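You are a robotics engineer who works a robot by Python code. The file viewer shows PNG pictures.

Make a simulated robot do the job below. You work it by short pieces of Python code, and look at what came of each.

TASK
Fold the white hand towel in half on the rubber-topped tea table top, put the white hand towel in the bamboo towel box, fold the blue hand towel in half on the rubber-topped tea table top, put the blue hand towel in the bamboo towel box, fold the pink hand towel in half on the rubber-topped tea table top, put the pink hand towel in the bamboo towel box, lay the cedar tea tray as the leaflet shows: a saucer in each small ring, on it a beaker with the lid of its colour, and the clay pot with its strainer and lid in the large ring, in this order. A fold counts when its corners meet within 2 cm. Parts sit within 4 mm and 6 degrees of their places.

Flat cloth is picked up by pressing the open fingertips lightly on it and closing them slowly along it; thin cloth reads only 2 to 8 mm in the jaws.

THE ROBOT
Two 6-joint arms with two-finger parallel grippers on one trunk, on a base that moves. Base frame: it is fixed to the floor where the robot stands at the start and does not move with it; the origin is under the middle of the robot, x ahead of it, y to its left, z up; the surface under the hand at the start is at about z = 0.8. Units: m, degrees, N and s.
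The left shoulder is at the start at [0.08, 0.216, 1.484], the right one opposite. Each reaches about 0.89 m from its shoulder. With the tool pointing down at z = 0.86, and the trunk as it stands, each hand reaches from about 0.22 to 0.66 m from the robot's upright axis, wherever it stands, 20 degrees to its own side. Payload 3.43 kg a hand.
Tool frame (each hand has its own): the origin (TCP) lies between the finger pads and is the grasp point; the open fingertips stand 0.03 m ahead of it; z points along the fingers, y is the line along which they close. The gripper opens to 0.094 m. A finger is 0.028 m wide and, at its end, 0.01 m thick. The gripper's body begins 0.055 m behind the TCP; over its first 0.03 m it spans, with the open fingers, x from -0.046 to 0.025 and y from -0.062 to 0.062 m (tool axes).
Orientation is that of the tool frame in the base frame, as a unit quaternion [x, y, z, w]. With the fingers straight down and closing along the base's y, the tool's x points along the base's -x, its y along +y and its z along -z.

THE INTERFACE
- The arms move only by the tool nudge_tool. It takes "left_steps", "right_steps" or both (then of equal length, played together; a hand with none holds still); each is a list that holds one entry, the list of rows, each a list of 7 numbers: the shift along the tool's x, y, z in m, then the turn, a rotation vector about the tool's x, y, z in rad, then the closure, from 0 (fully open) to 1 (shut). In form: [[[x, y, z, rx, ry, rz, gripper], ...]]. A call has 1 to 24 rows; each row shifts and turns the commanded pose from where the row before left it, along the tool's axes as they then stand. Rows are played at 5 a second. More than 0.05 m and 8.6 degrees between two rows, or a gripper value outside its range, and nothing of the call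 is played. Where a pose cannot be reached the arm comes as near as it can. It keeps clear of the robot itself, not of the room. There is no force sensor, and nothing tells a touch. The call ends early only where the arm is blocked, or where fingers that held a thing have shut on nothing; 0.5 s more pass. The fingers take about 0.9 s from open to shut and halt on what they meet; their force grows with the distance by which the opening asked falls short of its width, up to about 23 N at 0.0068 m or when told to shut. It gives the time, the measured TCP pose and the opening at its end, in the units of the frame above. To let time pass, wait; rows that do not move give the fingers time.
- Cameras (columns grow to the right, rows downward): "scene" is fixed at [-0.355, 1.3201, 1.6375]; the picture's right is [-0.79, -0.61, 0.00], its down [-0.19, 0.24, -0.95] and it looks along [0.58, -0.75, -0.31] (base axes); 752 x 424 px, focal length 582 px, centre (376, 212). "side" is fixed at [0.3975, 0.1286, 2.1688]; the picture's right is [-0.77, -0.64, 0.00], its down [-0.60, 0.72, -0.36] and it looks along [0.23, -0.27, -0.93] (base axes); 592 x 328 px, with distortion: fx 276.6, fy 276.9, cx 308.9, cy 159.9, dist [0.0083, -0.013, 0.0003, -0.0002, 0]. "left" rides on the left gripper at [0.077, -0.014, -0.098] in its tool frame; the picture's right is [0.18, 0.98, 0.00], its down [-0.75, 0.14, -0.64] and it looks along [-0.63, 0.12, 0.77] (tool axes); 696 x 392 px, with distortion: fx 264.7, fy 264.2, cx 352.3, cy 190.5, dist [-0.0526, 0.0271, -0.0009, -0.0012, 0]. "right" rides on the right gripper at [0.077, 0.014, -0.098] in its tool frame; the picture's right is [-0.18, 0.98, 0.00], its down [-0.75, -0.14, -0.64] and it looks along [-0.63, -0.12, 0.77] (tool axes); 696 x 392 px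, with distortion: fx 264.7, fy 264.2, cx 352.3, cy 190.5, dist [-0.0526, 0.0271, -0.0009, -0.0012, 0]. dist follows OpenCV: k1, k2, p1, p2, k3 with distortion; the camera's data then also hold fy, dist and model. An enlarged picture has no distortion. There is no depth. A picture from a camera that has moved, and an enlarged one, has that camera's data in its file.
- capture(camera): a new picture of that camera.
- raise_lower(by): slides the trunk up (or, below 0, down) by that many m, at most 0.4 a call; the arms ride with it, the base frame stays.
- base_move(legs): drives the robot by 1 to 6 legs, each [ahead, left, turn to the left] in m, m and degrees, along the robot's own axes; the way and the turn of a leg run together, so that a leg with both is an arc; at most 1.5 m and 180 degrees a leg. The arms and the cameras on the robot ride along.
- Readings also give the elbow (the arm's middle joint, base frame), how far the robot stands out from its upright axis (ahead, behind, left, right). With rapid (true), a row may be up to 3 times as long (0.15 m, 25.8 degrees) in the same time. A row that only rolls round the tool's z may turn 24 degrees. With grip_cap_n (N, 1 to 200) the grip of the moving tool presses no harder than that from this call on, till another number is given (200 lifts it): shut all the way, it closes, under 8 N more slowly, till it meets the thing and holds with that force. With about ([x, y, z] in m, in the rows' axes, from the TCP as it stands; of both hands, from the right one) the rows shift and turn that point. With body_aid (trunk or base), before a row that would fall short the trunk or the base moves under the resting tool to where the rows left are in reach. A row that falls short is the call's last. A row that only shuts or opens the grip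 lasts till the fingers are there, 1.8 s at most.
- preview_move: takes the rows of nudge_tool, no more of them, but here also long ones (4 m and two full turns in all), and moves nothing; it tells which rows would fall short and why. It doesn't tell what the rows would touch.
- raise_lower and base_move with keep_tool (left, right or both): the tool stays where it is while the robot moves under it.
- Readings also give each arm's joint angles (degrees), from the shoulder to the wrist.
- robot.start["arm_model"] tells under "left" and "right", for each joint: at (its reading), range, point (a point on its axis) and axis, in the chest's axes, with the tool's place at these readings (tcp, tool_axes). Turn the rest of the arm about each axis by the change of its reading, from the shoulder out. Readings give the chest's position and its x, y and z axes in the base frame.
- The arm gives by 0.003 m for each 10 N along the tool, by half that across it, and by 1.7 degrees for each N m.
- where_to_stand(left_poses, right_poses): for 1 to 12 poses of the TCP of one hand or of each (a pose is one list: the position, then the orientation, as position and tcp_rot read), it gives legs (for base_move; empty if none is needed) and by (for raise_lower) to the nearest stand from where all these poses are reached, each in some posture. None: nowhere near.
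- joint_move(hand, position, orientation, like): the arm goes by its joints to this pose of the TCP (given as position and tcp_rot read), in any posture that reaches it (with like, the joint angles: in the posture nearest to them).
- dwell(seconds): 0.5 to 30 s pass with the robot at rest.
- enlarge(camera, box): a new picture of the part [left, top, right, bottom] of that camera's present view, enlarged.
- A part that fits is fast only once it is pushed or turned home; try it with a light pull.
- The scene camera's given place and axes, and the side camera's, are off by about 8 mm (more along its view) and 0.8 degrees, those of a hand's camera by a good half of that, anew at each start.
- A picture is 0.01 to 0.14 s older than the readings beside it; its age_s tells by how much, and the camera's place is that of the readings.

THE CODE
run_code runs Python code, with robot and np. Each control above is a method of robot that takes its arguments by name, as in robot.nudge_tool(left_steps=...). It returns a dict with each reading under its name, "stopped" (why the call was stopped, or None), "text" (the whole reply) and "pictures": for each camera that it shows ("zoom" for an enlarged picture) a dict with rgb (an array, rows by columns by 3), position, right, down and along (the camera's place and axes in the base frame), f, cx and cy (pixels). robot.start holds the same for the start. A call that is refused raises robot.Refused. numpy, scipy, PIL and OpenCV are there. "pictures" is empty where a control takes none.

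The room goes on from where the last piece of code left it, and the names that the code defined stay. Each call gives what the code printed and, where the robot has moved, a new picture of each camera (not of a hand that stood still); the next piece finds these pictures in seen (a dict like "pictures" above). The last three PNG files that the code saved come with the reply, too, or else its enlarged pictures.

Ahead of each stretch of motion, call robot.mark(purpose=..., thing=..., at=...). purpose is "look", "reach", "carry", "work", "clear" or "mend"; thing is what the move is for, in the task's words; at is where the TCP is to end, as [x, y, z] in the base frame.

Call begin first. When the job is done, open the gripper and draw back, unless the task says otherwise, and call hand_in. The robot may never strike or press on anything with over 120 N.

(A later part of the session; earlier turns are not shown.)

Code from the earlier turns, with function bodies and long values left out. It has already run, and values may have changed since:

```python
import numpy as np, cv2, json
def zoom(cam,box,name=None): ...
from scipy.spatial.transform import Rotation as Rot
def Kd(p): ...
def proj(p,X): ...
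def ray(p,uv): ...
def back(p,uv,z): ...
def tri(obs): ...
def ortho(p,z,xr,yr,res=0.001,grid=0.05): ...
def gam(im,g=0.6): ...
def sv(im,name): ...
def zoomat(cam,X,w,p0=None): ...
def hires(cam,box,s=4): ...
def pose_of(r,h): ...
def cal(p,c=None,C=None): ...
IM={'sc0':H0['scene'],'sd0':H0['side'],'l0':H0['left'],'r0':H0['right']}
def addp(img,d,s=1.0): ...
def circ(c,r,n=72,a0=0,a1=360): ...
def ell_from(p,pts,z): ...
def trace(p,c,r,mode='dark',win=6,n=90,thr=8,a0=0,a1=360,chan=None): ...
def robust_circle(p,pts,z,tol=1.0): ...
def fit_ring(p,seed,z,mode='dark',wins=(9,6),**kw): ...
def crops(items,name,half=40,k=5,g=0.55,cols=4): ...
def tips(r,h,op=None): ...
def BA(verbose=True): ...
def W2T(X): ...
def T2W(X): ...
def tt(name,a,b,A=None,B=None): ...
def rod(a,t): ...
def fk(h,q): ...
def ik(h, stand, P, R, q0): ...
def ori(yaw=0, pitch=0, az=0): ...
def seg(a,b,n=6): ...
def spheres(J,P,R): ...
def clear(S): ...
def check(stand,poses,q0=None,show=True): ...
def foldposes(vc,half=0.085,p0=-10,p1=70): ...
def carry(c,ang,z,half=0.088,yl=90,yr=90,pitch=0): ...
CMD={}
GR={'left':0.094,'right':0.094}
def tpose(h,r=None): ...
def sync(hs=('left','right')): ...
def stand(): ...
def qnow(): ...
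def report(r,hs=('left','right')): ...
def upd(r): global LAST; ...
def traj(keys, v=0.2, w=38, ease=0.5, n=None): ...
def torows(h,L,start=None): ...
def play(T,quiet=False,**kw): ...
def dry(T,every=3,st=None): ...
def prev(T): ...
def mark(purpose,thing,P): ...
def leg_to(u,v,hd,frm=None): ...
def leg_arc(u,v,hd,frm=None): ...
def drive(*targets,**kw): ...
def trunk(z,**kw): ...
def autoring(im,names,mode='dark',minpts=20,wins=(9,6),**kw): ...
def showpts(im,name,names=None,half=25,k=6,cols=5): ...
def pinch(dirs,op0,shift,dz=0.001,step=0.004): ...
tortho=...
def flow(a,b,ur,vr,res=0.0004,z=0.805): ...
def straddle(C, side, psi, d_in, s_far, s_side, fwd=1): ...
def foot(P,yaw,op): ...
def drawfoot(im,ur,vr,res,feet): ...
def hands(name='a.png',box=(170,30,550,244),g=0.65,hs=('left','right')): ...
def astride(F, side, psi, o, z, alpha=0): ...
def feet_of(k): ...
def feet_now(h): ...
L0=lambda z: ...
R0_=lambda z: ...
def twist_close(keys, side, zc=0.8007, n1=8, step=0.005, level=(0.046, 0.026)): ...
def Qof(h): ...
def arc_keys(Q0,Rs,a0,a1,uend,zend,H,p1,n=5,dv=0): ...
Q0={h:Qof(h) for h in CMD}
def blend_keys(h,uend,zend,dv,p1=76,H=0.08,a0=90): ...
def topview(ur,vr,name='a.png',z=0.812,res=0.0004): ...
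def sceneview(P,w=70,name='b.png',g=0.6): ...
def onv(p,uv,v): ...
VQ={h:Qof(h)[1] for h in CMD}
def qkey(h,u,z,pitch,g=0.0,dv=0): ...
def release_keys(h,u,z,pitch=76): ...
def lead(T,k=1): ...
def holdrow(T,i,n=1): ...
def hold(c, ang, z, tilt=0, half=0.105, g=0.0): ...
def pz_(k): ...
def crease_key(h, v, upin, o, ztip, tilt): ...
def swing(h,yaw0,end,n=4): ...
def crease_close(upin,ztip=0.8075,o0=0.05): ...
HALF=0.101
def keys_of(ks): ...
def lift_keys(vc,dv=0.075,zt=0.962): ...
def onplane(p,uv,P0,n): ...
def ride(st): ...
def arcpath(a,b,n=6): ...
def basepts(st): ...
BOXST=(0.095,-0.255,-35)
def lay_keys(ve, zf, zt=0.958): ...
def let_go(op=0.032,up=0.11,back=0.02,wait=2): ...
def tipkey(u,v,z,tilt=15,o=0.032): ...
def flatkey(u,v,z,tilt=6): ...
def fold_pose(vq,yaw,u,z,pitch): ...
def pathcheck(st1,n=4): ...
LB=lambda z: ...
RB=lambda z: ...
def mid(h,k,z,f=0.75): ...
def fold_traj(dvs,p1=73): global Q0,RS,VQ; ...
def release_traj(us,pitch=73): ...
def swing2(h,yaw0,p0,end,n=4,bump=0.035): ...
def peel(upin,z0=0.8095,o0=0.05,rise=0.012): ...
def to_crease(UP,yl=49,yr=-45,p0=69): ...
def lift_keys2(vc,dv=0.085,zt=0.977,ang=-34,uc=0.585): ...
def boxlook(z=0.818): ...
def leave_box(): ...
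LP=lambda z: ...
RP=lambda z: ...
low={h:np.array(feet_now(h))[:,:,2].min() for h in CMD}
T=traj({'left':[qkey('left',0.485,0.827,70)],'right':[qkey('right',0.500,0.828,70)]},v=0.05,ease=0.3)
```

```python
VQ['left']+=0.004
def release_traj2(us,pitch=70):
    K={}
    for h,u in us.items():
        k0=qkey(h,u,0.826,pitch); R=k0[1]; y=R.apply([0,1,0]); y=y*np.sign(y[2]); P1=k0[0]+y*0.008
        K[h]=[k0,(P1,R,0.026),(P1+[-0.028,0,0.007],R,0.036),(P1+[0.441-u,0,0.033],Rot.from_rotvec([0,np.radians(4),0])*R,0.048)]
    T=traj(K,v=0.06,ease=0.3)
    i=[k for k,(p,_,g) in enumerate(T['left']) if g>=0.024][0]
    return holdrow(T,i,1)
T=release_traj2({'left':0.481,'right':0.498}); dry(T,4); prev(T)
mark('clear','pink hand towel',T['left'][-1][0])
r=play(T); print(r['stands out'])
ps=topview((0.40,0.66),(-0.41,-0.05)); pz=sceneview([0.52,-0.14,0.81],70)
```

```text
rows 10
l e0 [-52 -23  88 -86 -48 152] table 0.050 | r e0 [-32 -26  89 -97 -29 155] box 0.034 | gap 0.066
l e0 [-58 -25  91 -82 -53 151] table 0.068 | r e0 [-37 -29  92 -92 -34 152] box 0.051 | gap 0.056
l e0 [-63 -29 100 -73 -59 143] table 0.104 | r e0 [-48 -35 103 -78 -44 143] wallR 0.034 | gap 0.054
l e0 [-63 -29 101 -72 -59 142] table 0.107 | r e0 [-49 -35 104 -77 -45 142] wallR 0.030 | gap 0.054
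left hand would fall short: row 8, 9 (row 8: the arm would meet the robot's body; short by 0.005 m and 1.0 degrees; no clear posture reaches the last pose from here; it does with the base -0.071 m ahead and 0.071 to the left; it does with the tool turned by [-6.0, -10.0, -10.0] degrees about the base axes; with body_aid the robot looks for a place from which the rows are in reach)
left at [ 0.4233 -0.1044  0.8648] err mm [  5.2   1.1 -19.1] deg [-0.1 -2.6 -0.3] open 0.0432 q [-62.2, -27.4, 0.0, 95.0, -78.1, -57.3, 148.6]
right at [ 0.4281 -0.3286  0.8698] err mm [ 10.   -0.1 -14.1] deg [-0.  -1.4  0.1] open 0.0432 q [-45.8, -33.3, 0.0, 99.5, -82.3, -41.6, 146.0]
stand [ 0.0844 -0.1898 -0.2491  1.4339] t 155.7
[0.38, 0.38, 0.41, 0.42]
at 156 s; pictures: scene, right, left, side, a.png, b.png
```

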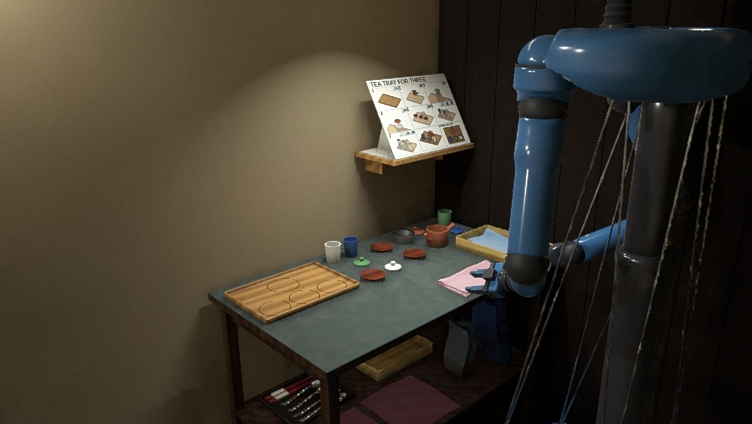

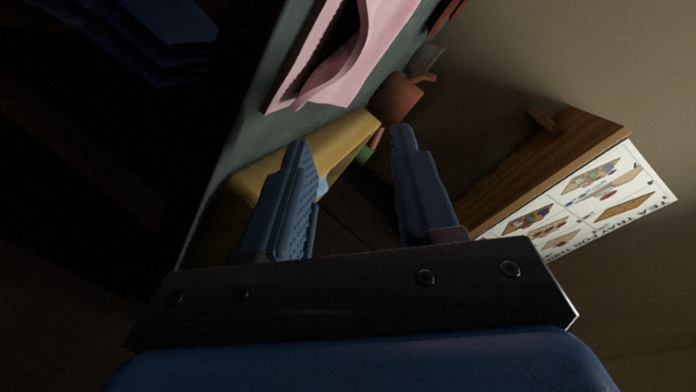

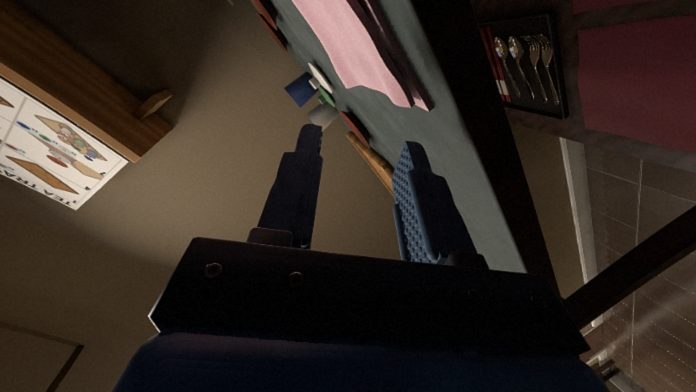

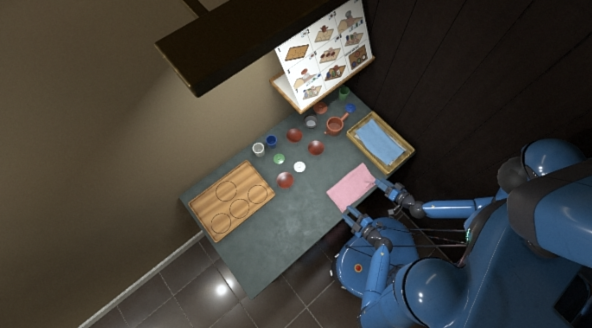

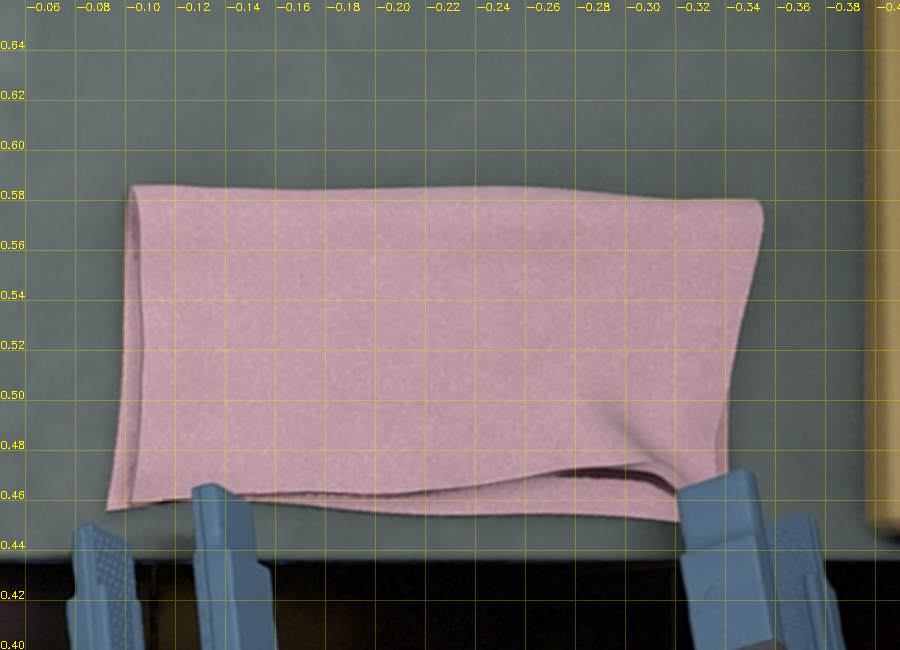

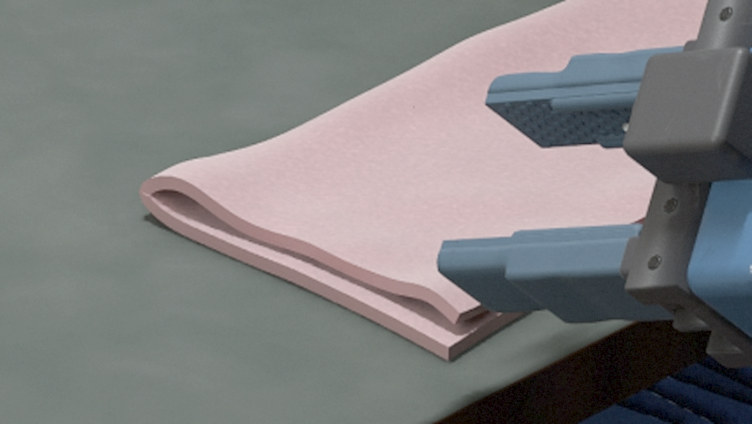

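```python
sync()
pr_=cal(zoom('right',(240,0,440,130)),'right'); sv(gam(pr_['rgb'],0.55),'a.png')
pz=sceneview([0.47,-0.32,0.81],50)
ps=zoom('side',[360,160,400,190]); ps=cal(ps,'side'); sv(gam(ps['rgb'],0.7),'c.png')
```

```text
at 156 s; pictures: a.png, b.png, c.png
```

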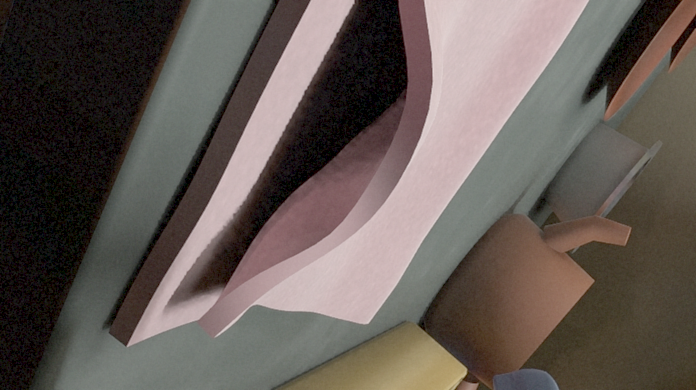

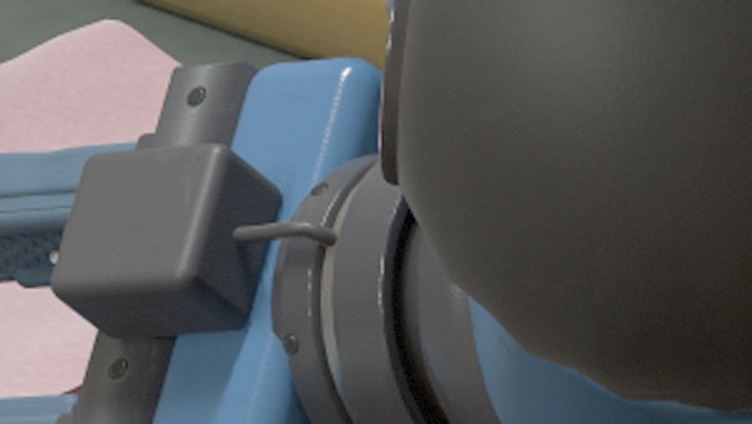

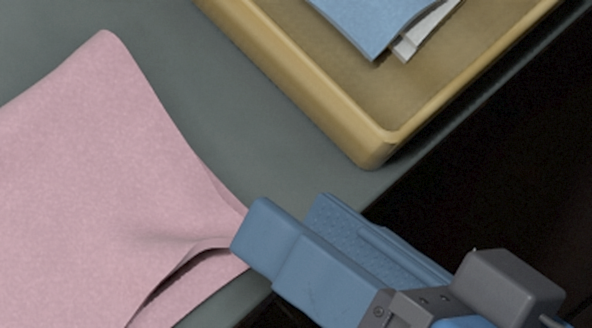

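```python
VH={'left':-0.1265,'right':-0.3285}; UP=0.546
GR['left']=GR['right']=0.044
def to_crease2(UP,yl,yr,p0):
    K={'left':swing2('left',yl,p0,crease_key('left',VH['left'],UP,0.05,0.845,-8),bump=0.05),'right':swing2('right',yr,p0,crease_key('right',VH['right'],UP,0.05,0.845,-8),bump=0.05)}
    return traj(K,v=0.2,w=42,ease=0.35)
T=to_crease2(UP,45,-45,68); dry(T,3); print('lowest tip',[round(float(min(np.array(feet_of(k))[:,:,2].min() for k in (T['left'][i],T['right'][i]))),3) for i in range(len(T['left']))]); prev(T)
```

```text
rows 21
l e0 [-60 -27  97 -76 -56 146] table 0.088 | r e0 [-43 -33 101 -79 -39 139] wallR 0.051 | gap 0.058
l e0 [-46 -25 107 -51 -50 122] table 0.097 | r e0 [-29 -31 111 -40 -35  74] box 0.078 | gap 0.074
l e0 [-36 -19 112 -29 -59 103] table 0.116 | r e0 [-21 -24 115 -17 -51  28] box 0.100 | gap 0.068
l e0 [-29 -10 111 -16 -73  97] table 0.137 | r e0 [-17 -14 114  -9 -70  -2] box 0.110 | gap 0.051
l e0 [-25  -1 104  -9 -85  98] table 0.144 | r e0 [-13  -5 108  -3 -84 -28] box 0.120 | gap 0.043
l e0 [-22   7  94  -3 -94 102] table 0.141 | r e0 [-12   4  98  -1 -94 -50] box 0.120 | gap 0.042
l e0 [-20  15  81   1 -99 107] table 0.124 | r e0 [ -10   12   85    2 -100  -72] box 0.102 | gap 0.049
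l e0 [ -19   18   74    3 -100  109] table 0.110 | r e0 [ -10   15   79    1 -101  -80] box 0.094 | gap 0.048
lowest tip [0.826, 0.833, 0.84, 0.847, 0.853, 0.857, 0.862, 0.867, 0.87, 0.873, 0.874, 0.874, 0.873, 0.871, 0.869, 0.867, 0.864, 0.859, 0.85, 0.84, 0.837]
every row is in reach
at 156 s; pictures: scene, side
```

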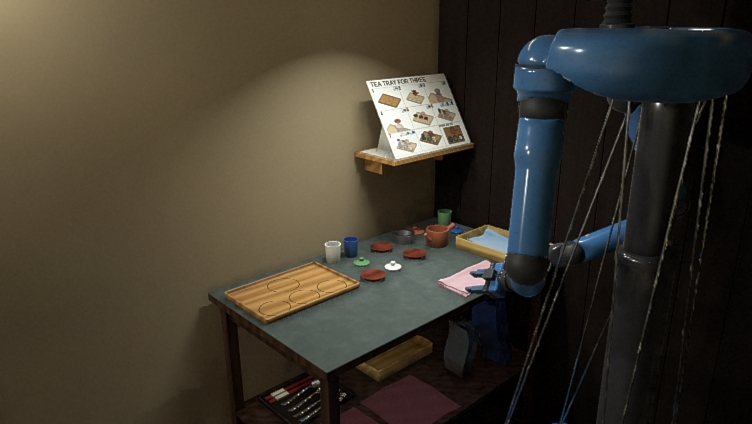

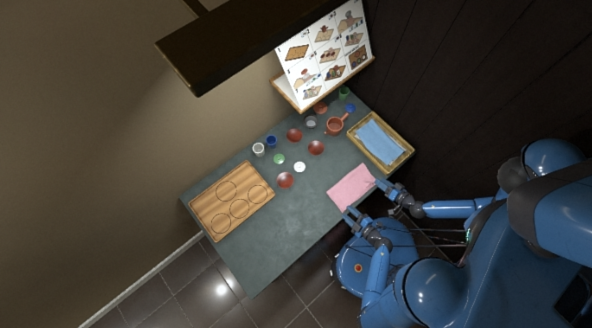

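```python
def to_crease3(UP,yl,yr,p0):
    K={}
    for h,y0 in(('left',yl),('right',yr)):
        ks=swing2(h,y0,p0,crease_key(h,VH[h],UP,0.05,0.845,-8),bump=0.05); s=0.09
        K[h]=[(CMD[h][0]+[0.008,0,0.03],ori(y0+(90-y0)*s,p0+(-8-p0)*s,0),0.044)]+ks
    return traj(K,v=0.2,w=42,ease=0.35)
T=to_crease3(UP,45,-45,68); prev(T)
mark('reach','pink hand towel',crease_key('left',VH['left'],UP,0.05,0.8095,-7)[0])
r=play(T)
pr=cal(hires('right',[380,20,680,220],3)); sv(gam(pr['rgb'],0.6),'b.png')
sv(tortho(pr,0.808,(0.43,0.52),(-0.37,-0.26),0.0002,g=0.6),'a.png')
ps=topview((0.42,0.62),(-0.39,-0.07),'c.png',0.808)
```

```text
every row is in reach
left at [ 0.5753 -0.1261  0.8705] err mm [ 0.3  0.4 -0.7] deg [-0.2  0.1  0.2] open 0.0492 q [-18.8, 17.7, 0.0, 74.2, 2.9, -99.5, 109.5]
right at [ 0.5759 -0.3288  0.8726] err mm [ 0.9 -0.3  1.4] deg [ 0.1 -0.1  0. ] open 0.0492 q [-10.1, 14.7, 0.0, 78.9, 1.4, -101.3, -80.1]
stand [ 0.0847 -0.1895 -0.2491  1.4339] t 160.3
at 160 s; pictures: scene, right, left, side, b.png, a.png, c.png
```

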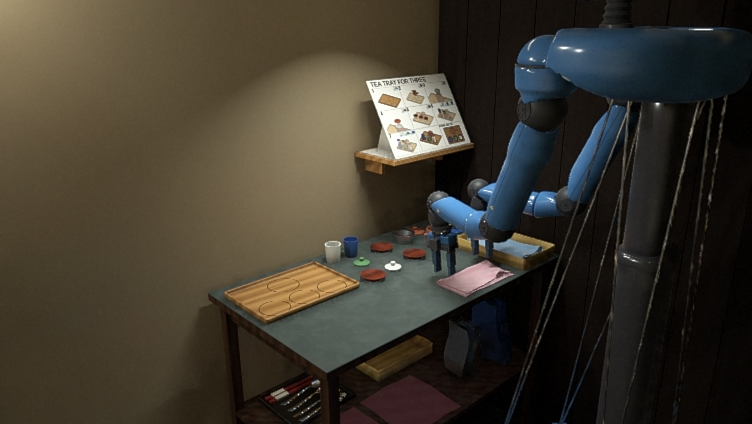

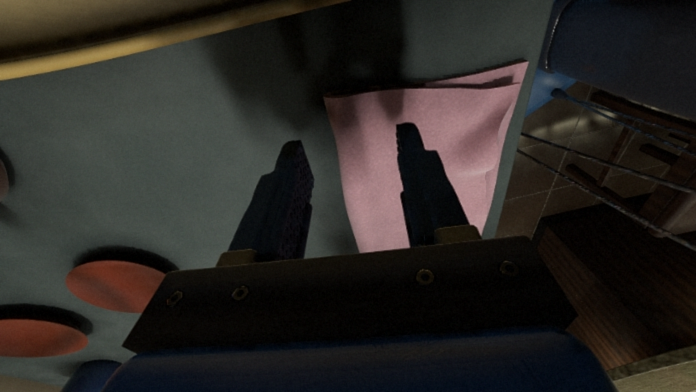

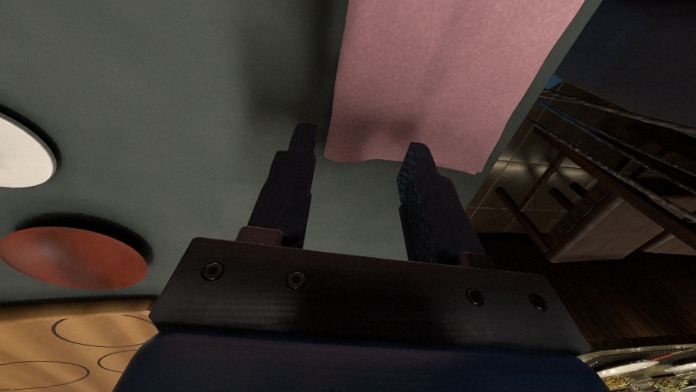

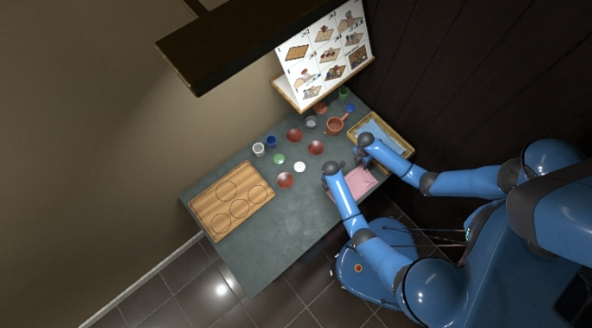

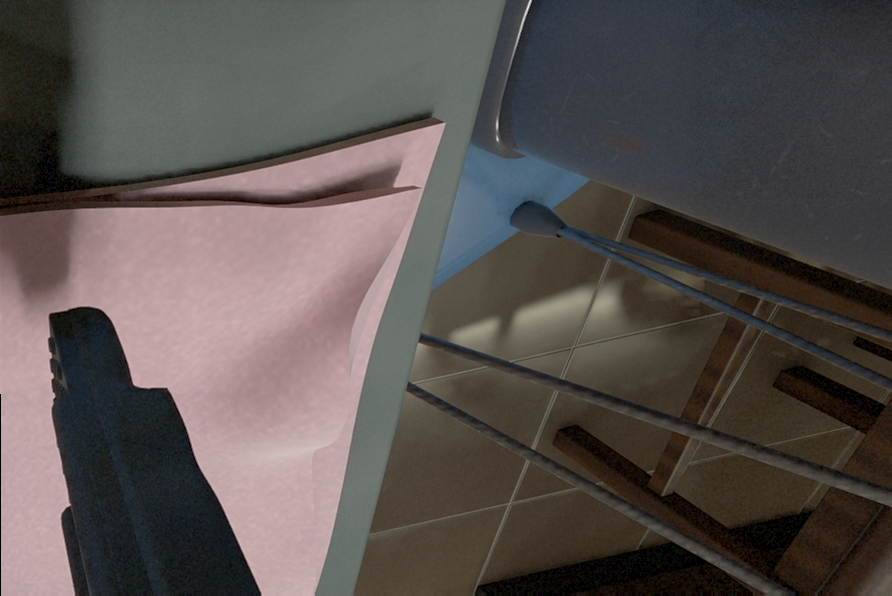

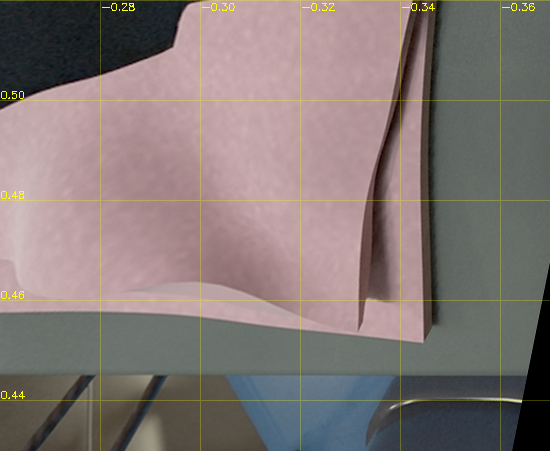

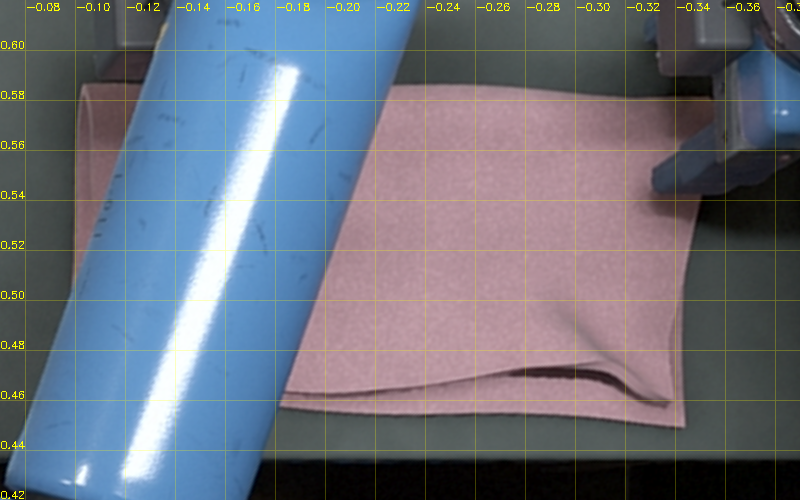

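```python
def neartip(u,v,z,tilt=12,o=0.05):
    R=ori(90,tilt,0); y=R.apply([0,1,0]); y=y*np.sign(y[0])
    return (np.array([u,v,z])+y*(o/2+0.008)-R.apply([0,0,0.03]),R,o)
T=traj({'right':[neartip(0.486,-0.314,0.838),neartip(0.483,-0.316,0.815)]},v=0.09,ease=0.4)
T['right']+=[neartip(*k) for k in[(0.481,-0.318,0.8105),(0.478,-0.3215,0.809),(0.475,-0.325,0.809),(0.474,-0.326,0.809),(0.474,-0.326,0.818),(0.482,-0.327,0.833),(0.50,-0.328,0.842)]]
dry(T,4); prev(T)
mark('mend','pink hand towel',neartip(0.474,-0.326,0.809)[0])
r=play(T)
pr=cal(hires('right',[330,20,680,220],3))
sv(tortho(pr,0.808,(0.43,0.52),(-0.37,-0.26),0.0002,g=0.6),'a.png')
ps=topview((0.42,0.52),(-0.38,-0.2),'c.png',0.808,0.0002)
```

```text
rows 14
l e0 [ -19   18   74    3 -100  109] table 0.110 | r e0 [ -11   12   82    1 -101  -79] box 0.097 | gap 0.046
l e0 [ -19   18   74    3 -100  109] table 0.110 | r e0 [-17  -6 103  -3 -86 -73] box 0.102 | gap 0.055
l e0 [ -19   18   74    3 -100  109] table 0.110 | r e0 [-16  -7 100  -3 -81 -74] box 0.075 | gap 0.069
l e0 [ -19   18   74    3 -100  109] table 0.110 | r e0 [-15  -7 104  -3 -85 -75] box 0.091 | gap 0.068
l e0 [ -19   18   74    3 -100  109] table 0.110 | r e0 [-14  -4 103  -3 -87 -77] box 0.097 | gap 0.059
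every row is in reach
right at [ 0.5262 -0.3285  0.8793] err mm [ 0.2 -0.5  1.1] deg [ 0.2 -0.2 -0. ] open 0.0492 q [-13.7, -4.4, 0.0, 102.9, -2.6, -86.6, -76.5]
stand [ 0.0845 -0.1897 -0.2491  1.4339] t 163.7
at 164 s; pictures: scene, right, side, a.png, c.png
```

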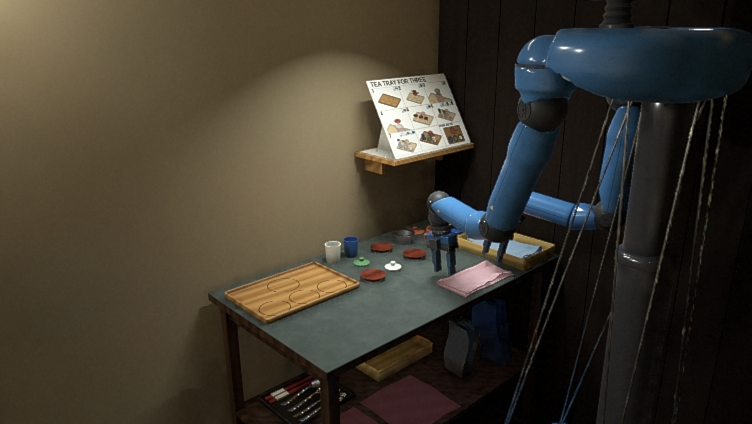

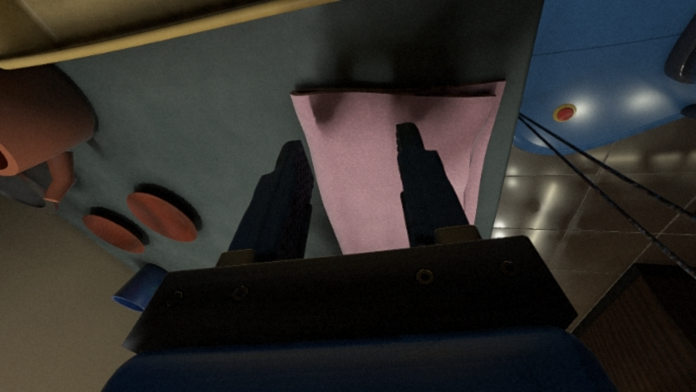

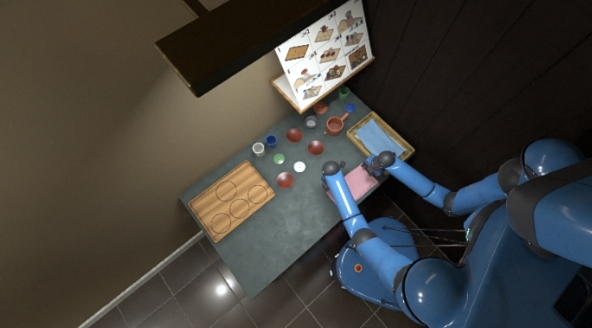

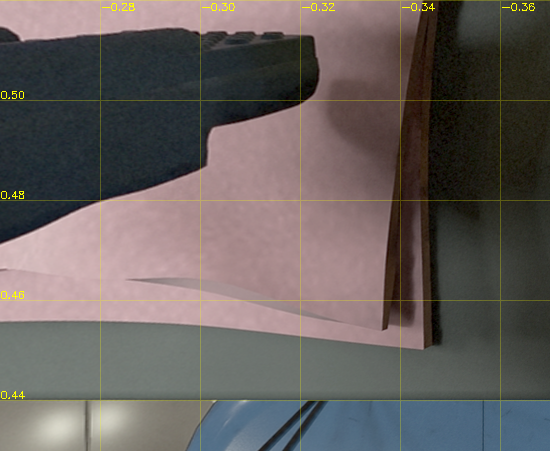

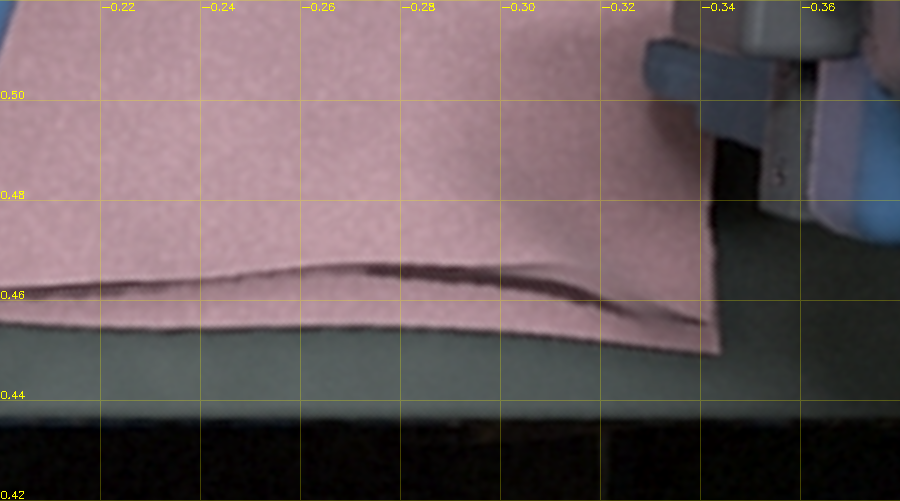

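```python
sync()
T=traj({h:[crease_key(h,VH[h],UP,0.05,0.838,-7)] for h in CMD},v=0.15,w=40,ease=0.3)
for h in T: T[h]+=[crease_key(h,VH[h],UP,0.05,z,-7) for z in(0.825,0.815,0.8095)]
mark('reach','pink hand towel',T['left'][-1][0])
r=play(T)
if max(np.linalg.norm(tpose(h)[0]-CMD[h][0]) for h in CMD)<0.004:
    T=peel(UP); mark('work','pink hand towel',T['left'][-1][0]); r=play(T)
hands(); pz=sceneview([0.54,-0.13,0.82],70)
```

```text
left at [ 0.5745 -0.1264  0.8369] err mm [0.  0.1 0.7] deg [0.1 0.1 0.2] open 0.0494 q [-19.1, 17.9, 0.0, 68.0, 2.2, -92.6, 109.5]
right at [ 0.5747 -0.3287  0.8368] err mm [ 0.3 -0.2  0.6] deg [-0.1 -0.2 -0.1] open 0.049 q [-10.3, 14.5, 0.0, 72.7, 1.1, -94.0, -79.8]
stand [ 0.0845 -0.1896 -0.2491  1.434 ] t 165.6
left at [ 0.5532 -0.1262  0.8513] err mm [-0.4  0.3  0.5] deg [0.1 0.1 0.2] open 0.0064 q [-20.0, 13.8, 0.0, 76.3, 2.3, -96.9, 110.6]
right at [ 0.5535 -0.3284  0.8506] err mm [-0.2  0.1 -0.2] deg [-0.2 -0.3 -0.2] open 0.0044 q [-10.9, 10.6, 0.0, 80.6, 1.1, -97.9, -79.1]
stand [ 0.0847 -0.1895 -0.2491  1.4339] t 168.7
at 169 s; pictures: scene, right, left, side, a.png, b.png
```

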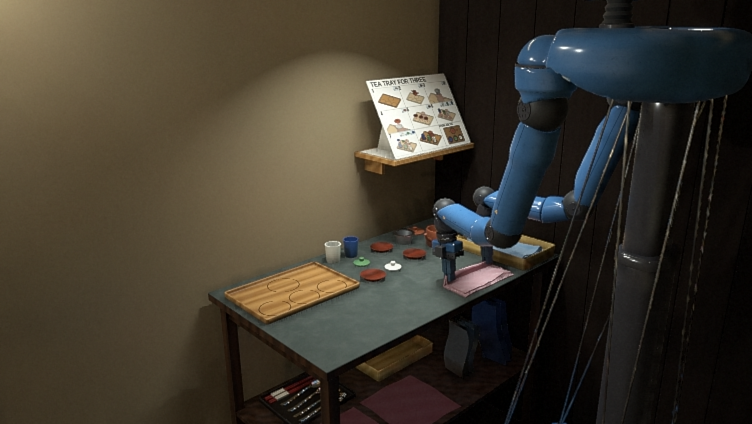

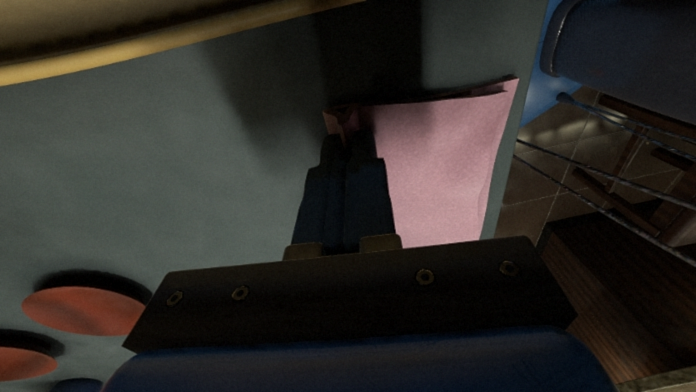

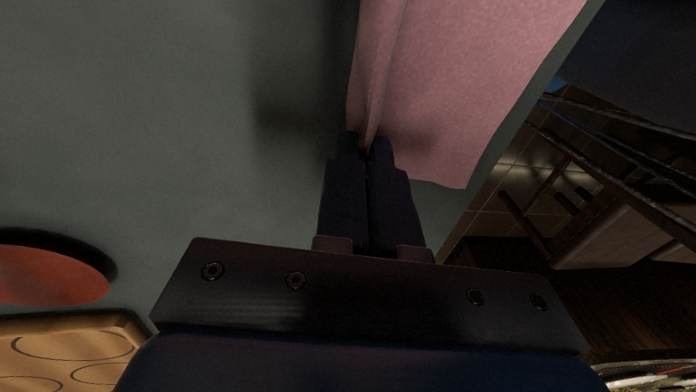

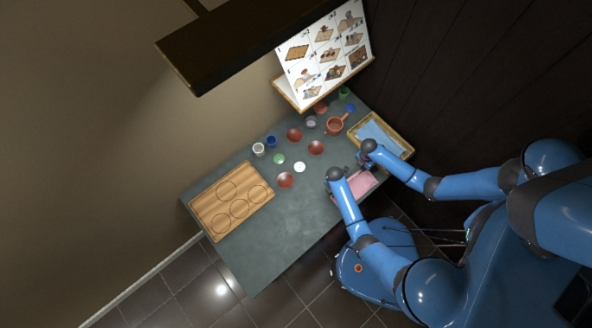

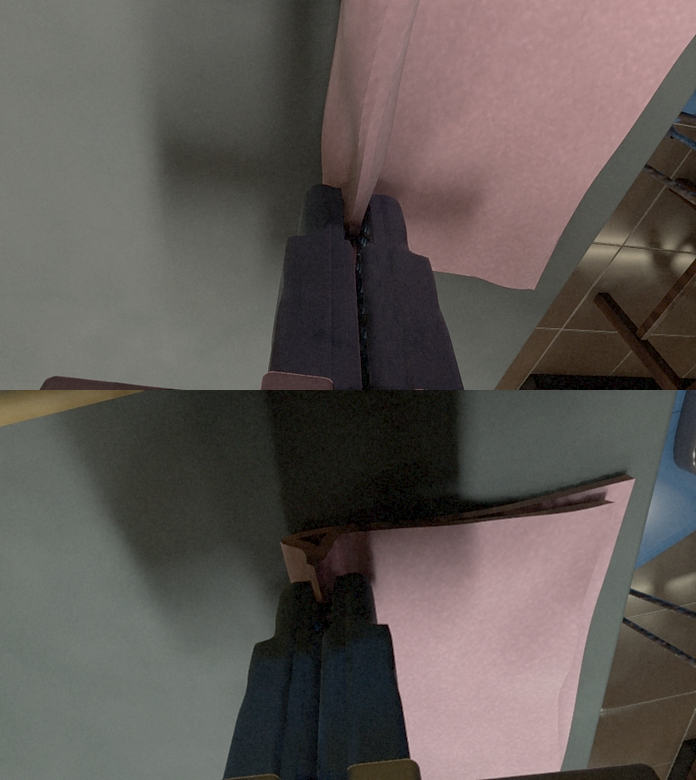

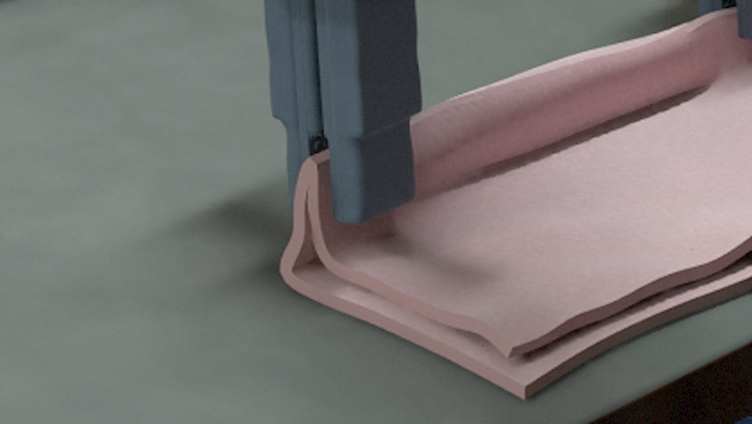

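```python
mark('carry','pink hand towel',[0.70,-0.52,0.875])
T=traj(lift_keys2(-0.2275,dv=0.105,zt=0.978,ang=-36,uc=0.595),v=0.13,w=28)
dry(T,4); prev(T)
r=play(T)
pathcheck(BOXST,2)
if min(r['left_opening'],r['right_opening'])>0.002:
    r=drive(BOXST); print({h:CMD[h][0] for h in CMD},r['left_opening'],r['right_opening'])
pz=sceneview([0.57,-0.47,0.88],110)
pr_=cal(zoom('right',(330,20,450,130)),'right'); sv(gam(pr_['rgb'],0.4),'a.png')
```

```text
rows 13
l e0 [-20  13  78   2 -98 111] table 0.097 | r e0 [-11  10  82   1 -99 -79] box 0.084 | gap 0.048
l e0 [ -21    7  101    0 -106  106] table 0.180 | r e0 [ -14    3  106   -1 -107  -71] box 0.159 | gap 0.048
l e0 [ -12   10  107    2 -108   81] table 0.230 | r e0 [ -27    5  113   -8 -112  -45] wallR 0.171 | gap 0.045
l e0 [  -4   18   98    7 -105   61] shelf 0.195 | r e0 [ -35   11  108  -13 -114  -25] wallR 0.171 | gap 0.048
every row is in reach
left at [ 0.6491 -0.0374  1.0079] err mm [ 0.2 -0.5  0.7] deg [ 0.   0.4 -0. ] open 0.0062 q [-4.4, 18.1, 0.0, 98.1, 6.9, -105.3, 61.1]
right at [ 0.5296 -0.1992  1.0068] err mm [-0.5  1.1 -0.4] deg [-0.2 -0.3  0. ] open 0.0042 q [-35.8, 11.2, 0.0, 107.6, -13.9, -113.9, -24.8]
stand [ 0.0846 -0.1896 -0.2491  1.4339] t 171.8
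[  0.095  -0.221 -17.625] base u 0.371 v -0.562 [ 0.679 -0.244  1.007] [ 0.517 -0.365  1.007] l e0 [  -4   18   98    7 -105   61] shelf 0.121 | r e0 [ -35   11  108  -13 -114  -25] wallR 0.125 | gap 0.048
[  0.095  -0.255 -35.   ] base u 0.415 v -0.598 [ 0.646 -0.451  1.007] [ 0.455 -0.518  1.007] l e0 [  -4   18   98    7 -105   61] wallR 0.142 | r e0 [ -35   11  108  -13 -114  -25] wallR 0.075 | gap 0.048
legs [[0.03, -0.06, -34.751]] stand [  0.0949  -0.2539 -35.3864   1.4339] [0.0518, -0.2635, -45.2] t 174.1
{'left': array([ 0.6442, -0.4544,  1.0076]), 'right': array([ 0.4533, -0.5187,  1.007 ])} 0.0062 0.0042
at 175 s; pictures: scene, right, left, side, b.png, a.png
```

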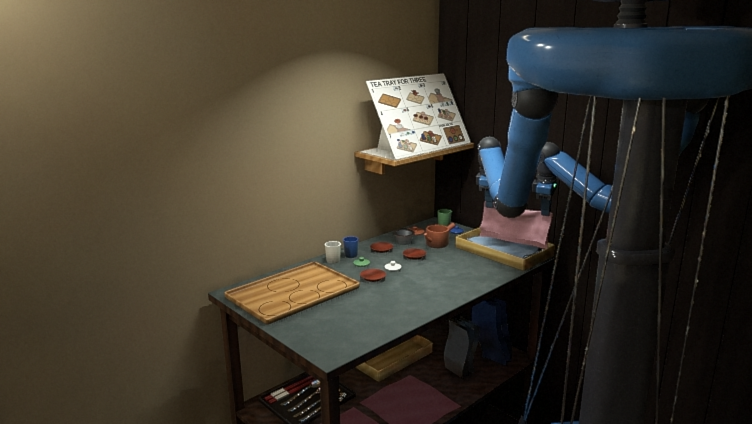

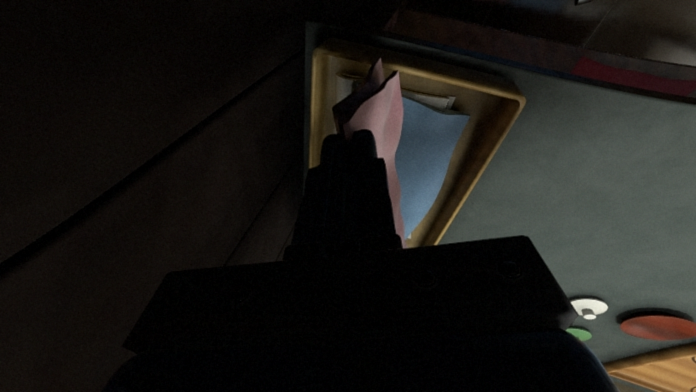

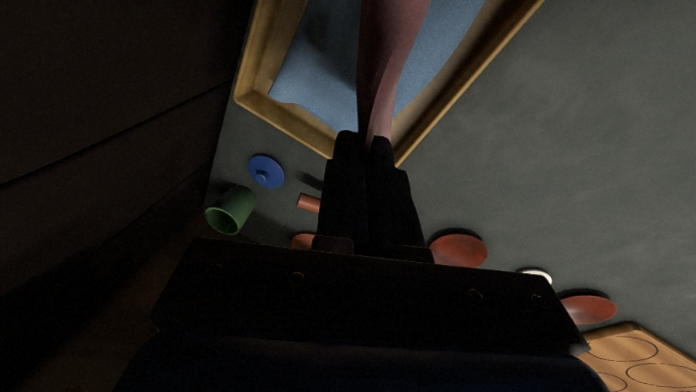

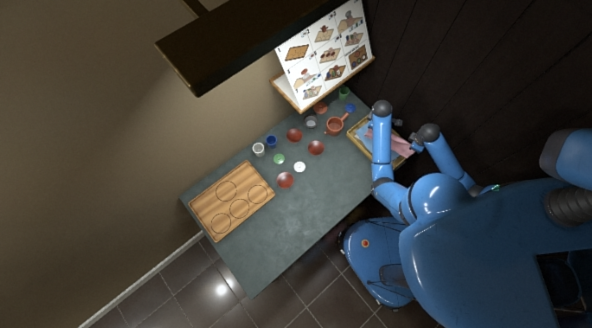

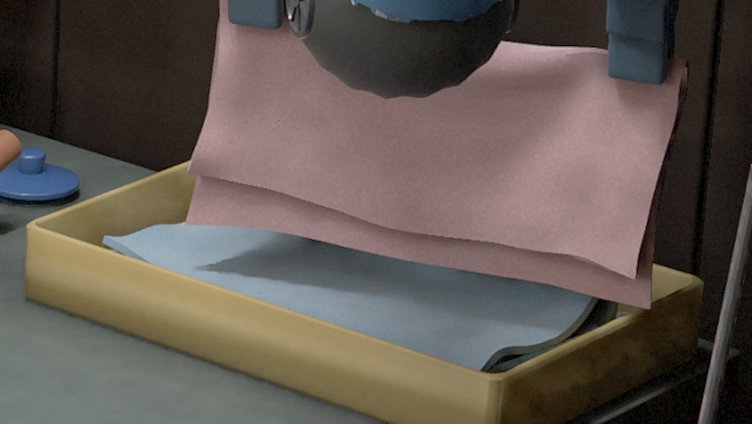

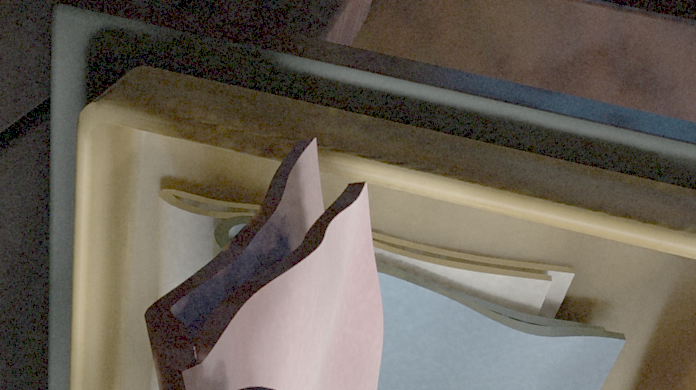

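```python
P,R=tpose('right'); tipr=P+R.apply([0,0,0.03]); nn=Rot.from_euler('z',-71.3,degrees=True).apply([1,0,0]); dd=Rot.from_euler('z',-71.3,degrees=True).apply([0,1,0])
for nm,a,b in(('under',(650,308),(316,138)),('top',(635,279),(366,182))):
    X,e=tri([(pz,a),(pr_,b)]); X=W2T(X); print(nm,X,'below tips',round(tipr[2]-X[2],4),'off',round((X-tipr)@nn,4),'along',round((X-tipr)@dd,4),np.round(e,4))
T=traj(keys_of([hold((0.592,-0.455),-86,0.975,10,HALF),hold((0.597,-0.446),-90,0.948,9,HALF),hold((0.597,-0.436),-90,0.930,8,HALF),hold((0.597,-0.436),-90,0.916,8,HALF)]),v=0.08,w=28)
prev(T)
r=play(T)
hands(box=(200,0,640,248),g=0.5); pz=sceneview([0.6,-0.45,0.85],110)
pr_=cal(zoom('right',(300,45,420,113)),'right'); sv(gam(pr_['rgb'],0.4),'c.png')
```

```text
under [ 0.4423 -0.5327  0.8478] below tips 0.13 off 0.0027 along -0.0149 [0. 0.]
top [ 0.4433 -0.517   0.868 ] below tips 0.1098 off -0.0117 along -0.0089 [0.0001 0.0001]
every row is in reach
left at [ 0.6975 -0.4327  0.9457] err mm [-0.5 -0.9 -0. ] deg [-0.2 -0.1 -0.1] open 0.0062 q [1.4, 23.7, 0.0, 78.7, 6.8, -97.7, 35.0]
right at [ 0.4957 -0.4326  0.9453] err mm [-0.3 -0.8 -0.4] deg [-0.  -0.1  0.1] open 0.0042 q [-44.4, 18.5, 0.0, 86.6, -8.2, -106.0, 6.7]
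stand [  0.0947  -0.2551 -35.3621   1.4339] t 178.0
at 178 s; pictures: scene, right, left, side, a.png, b.png, c.png
```

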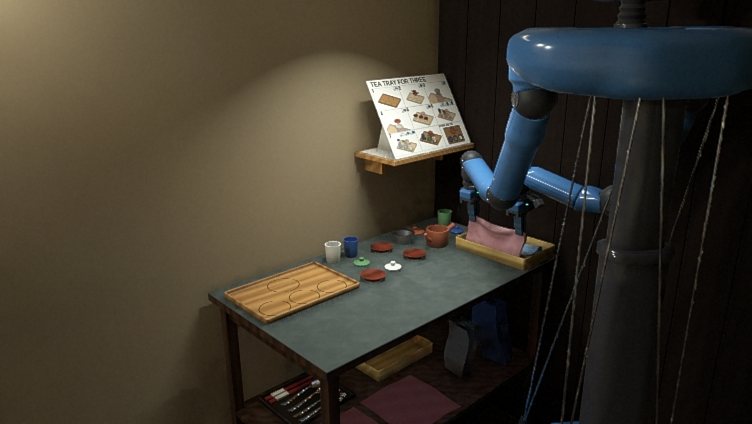

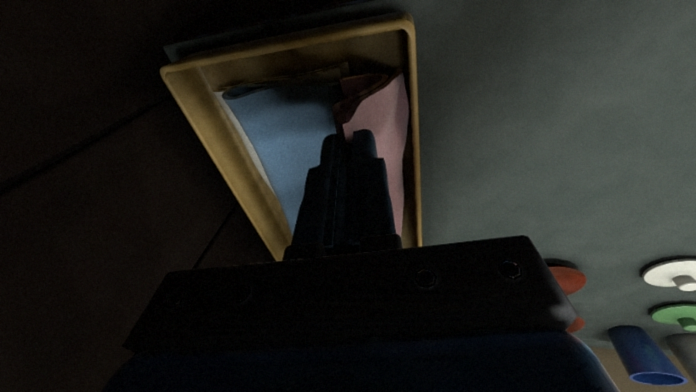

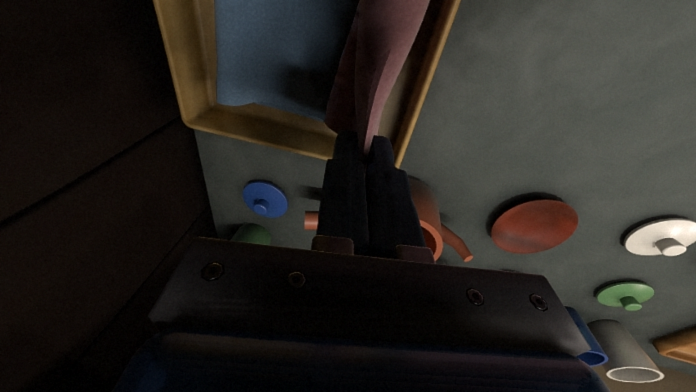

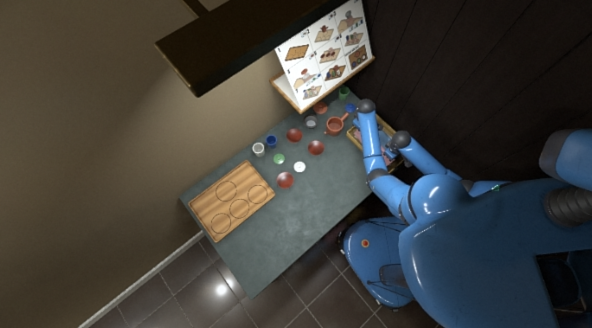

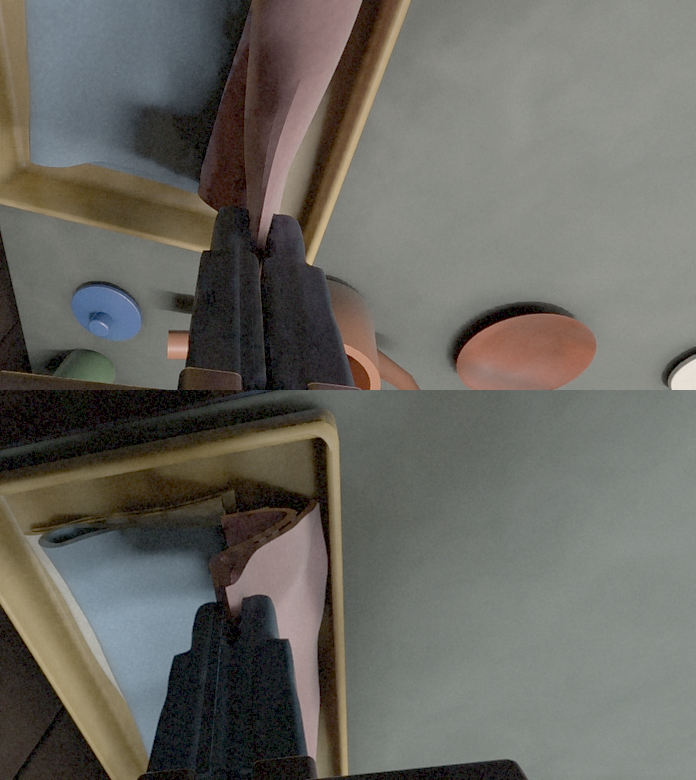

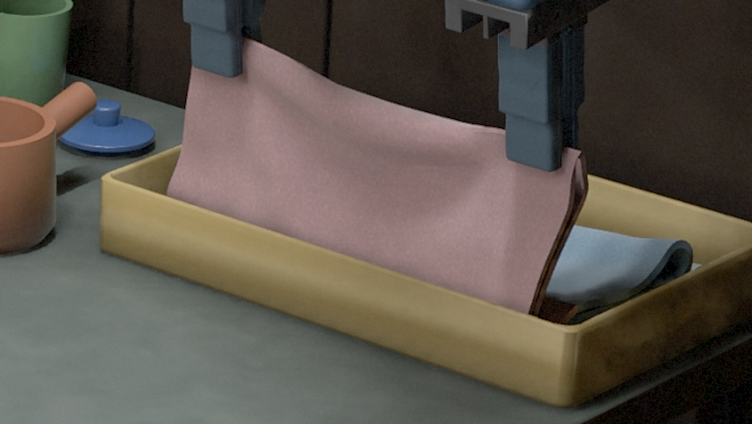

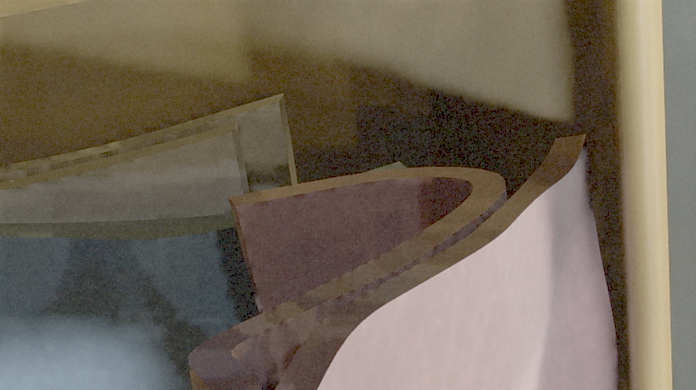

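```python
print(tpose('left'), tpose('right'))
print(GR, stand())
```

```text
(array([ 0.6975, -0.4327,  0.9457]), Rotation.from_matrix(array([[-1.    ,  0.0017,  0.002 ],
                            [ 0.0014,  0.9899, -0.1419],
                            [-0.0023, -0.1419, -0.9899]]))) (array([ 0.4957, -0.4326,  0.9453]), Rotation.from_matrix(array([[-1.    , -0.0023,  0.0022],
                            [-0.0026,  0.9901, -0.14  ],
                            [-0.0018, -0.14  , -0.9902]])))
{'left': np.float64(0.0), 'right': np.float64(0.0)} (np.float64(0.09470289516123986), np.float64(-0.2551031588359486), np.float64(-35.36205805889447), np.float64(1.4338999999999997))
at 178 s; pictures: none, as the robot has not moved
```

```python
ps=hands('a.png',box=(170,20,620,300),g=0.6)
pv=topview((0.44,0.77),(-0.62,-0.36),'c.png',z=0.83,res=0.0004)
psn=sceneview((0.6,-0.45,0.87),w=70,name='b.png')
```

```text
at 178 s; pictures: a.png, c.png, b.png
```

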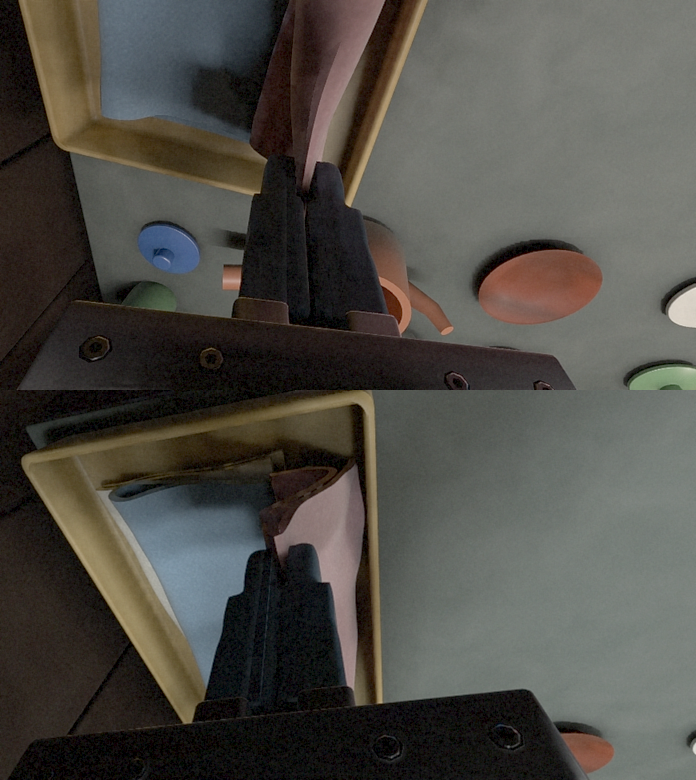

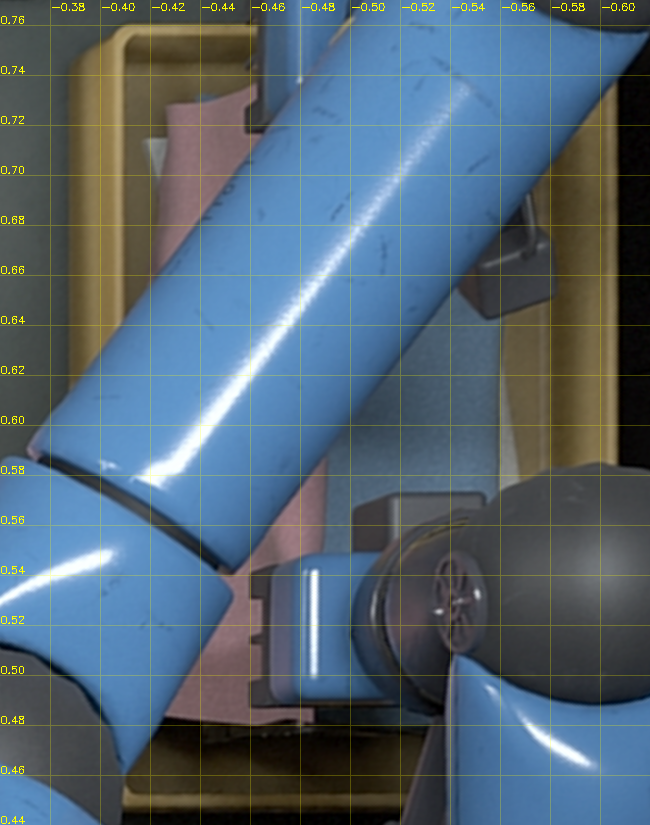

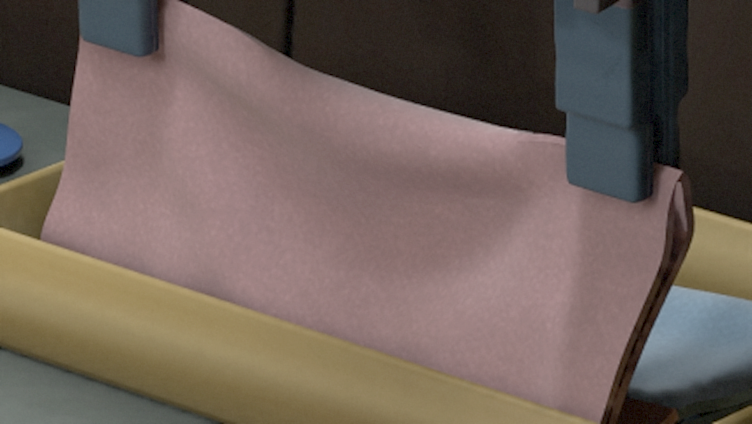

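```python
pr=zoom('right',(300,40,440,140)); pl=zoom('left',(290,40,430,160))
sv(gam(pr['rgb'],0.45),'a.png'); sv(gam(pl['rgb'],0.5),'b.png')
print(pr['position'],W2T(pr['position']),W2T(pl['position']))
```

```text
[ 0.3438 -0.4699  1.0388] [ 0.4188 -0.4045  1.0388] [ 0.6197 -0.4322  1.044 ]
at 178 s; pictures: a.png, b.png
```

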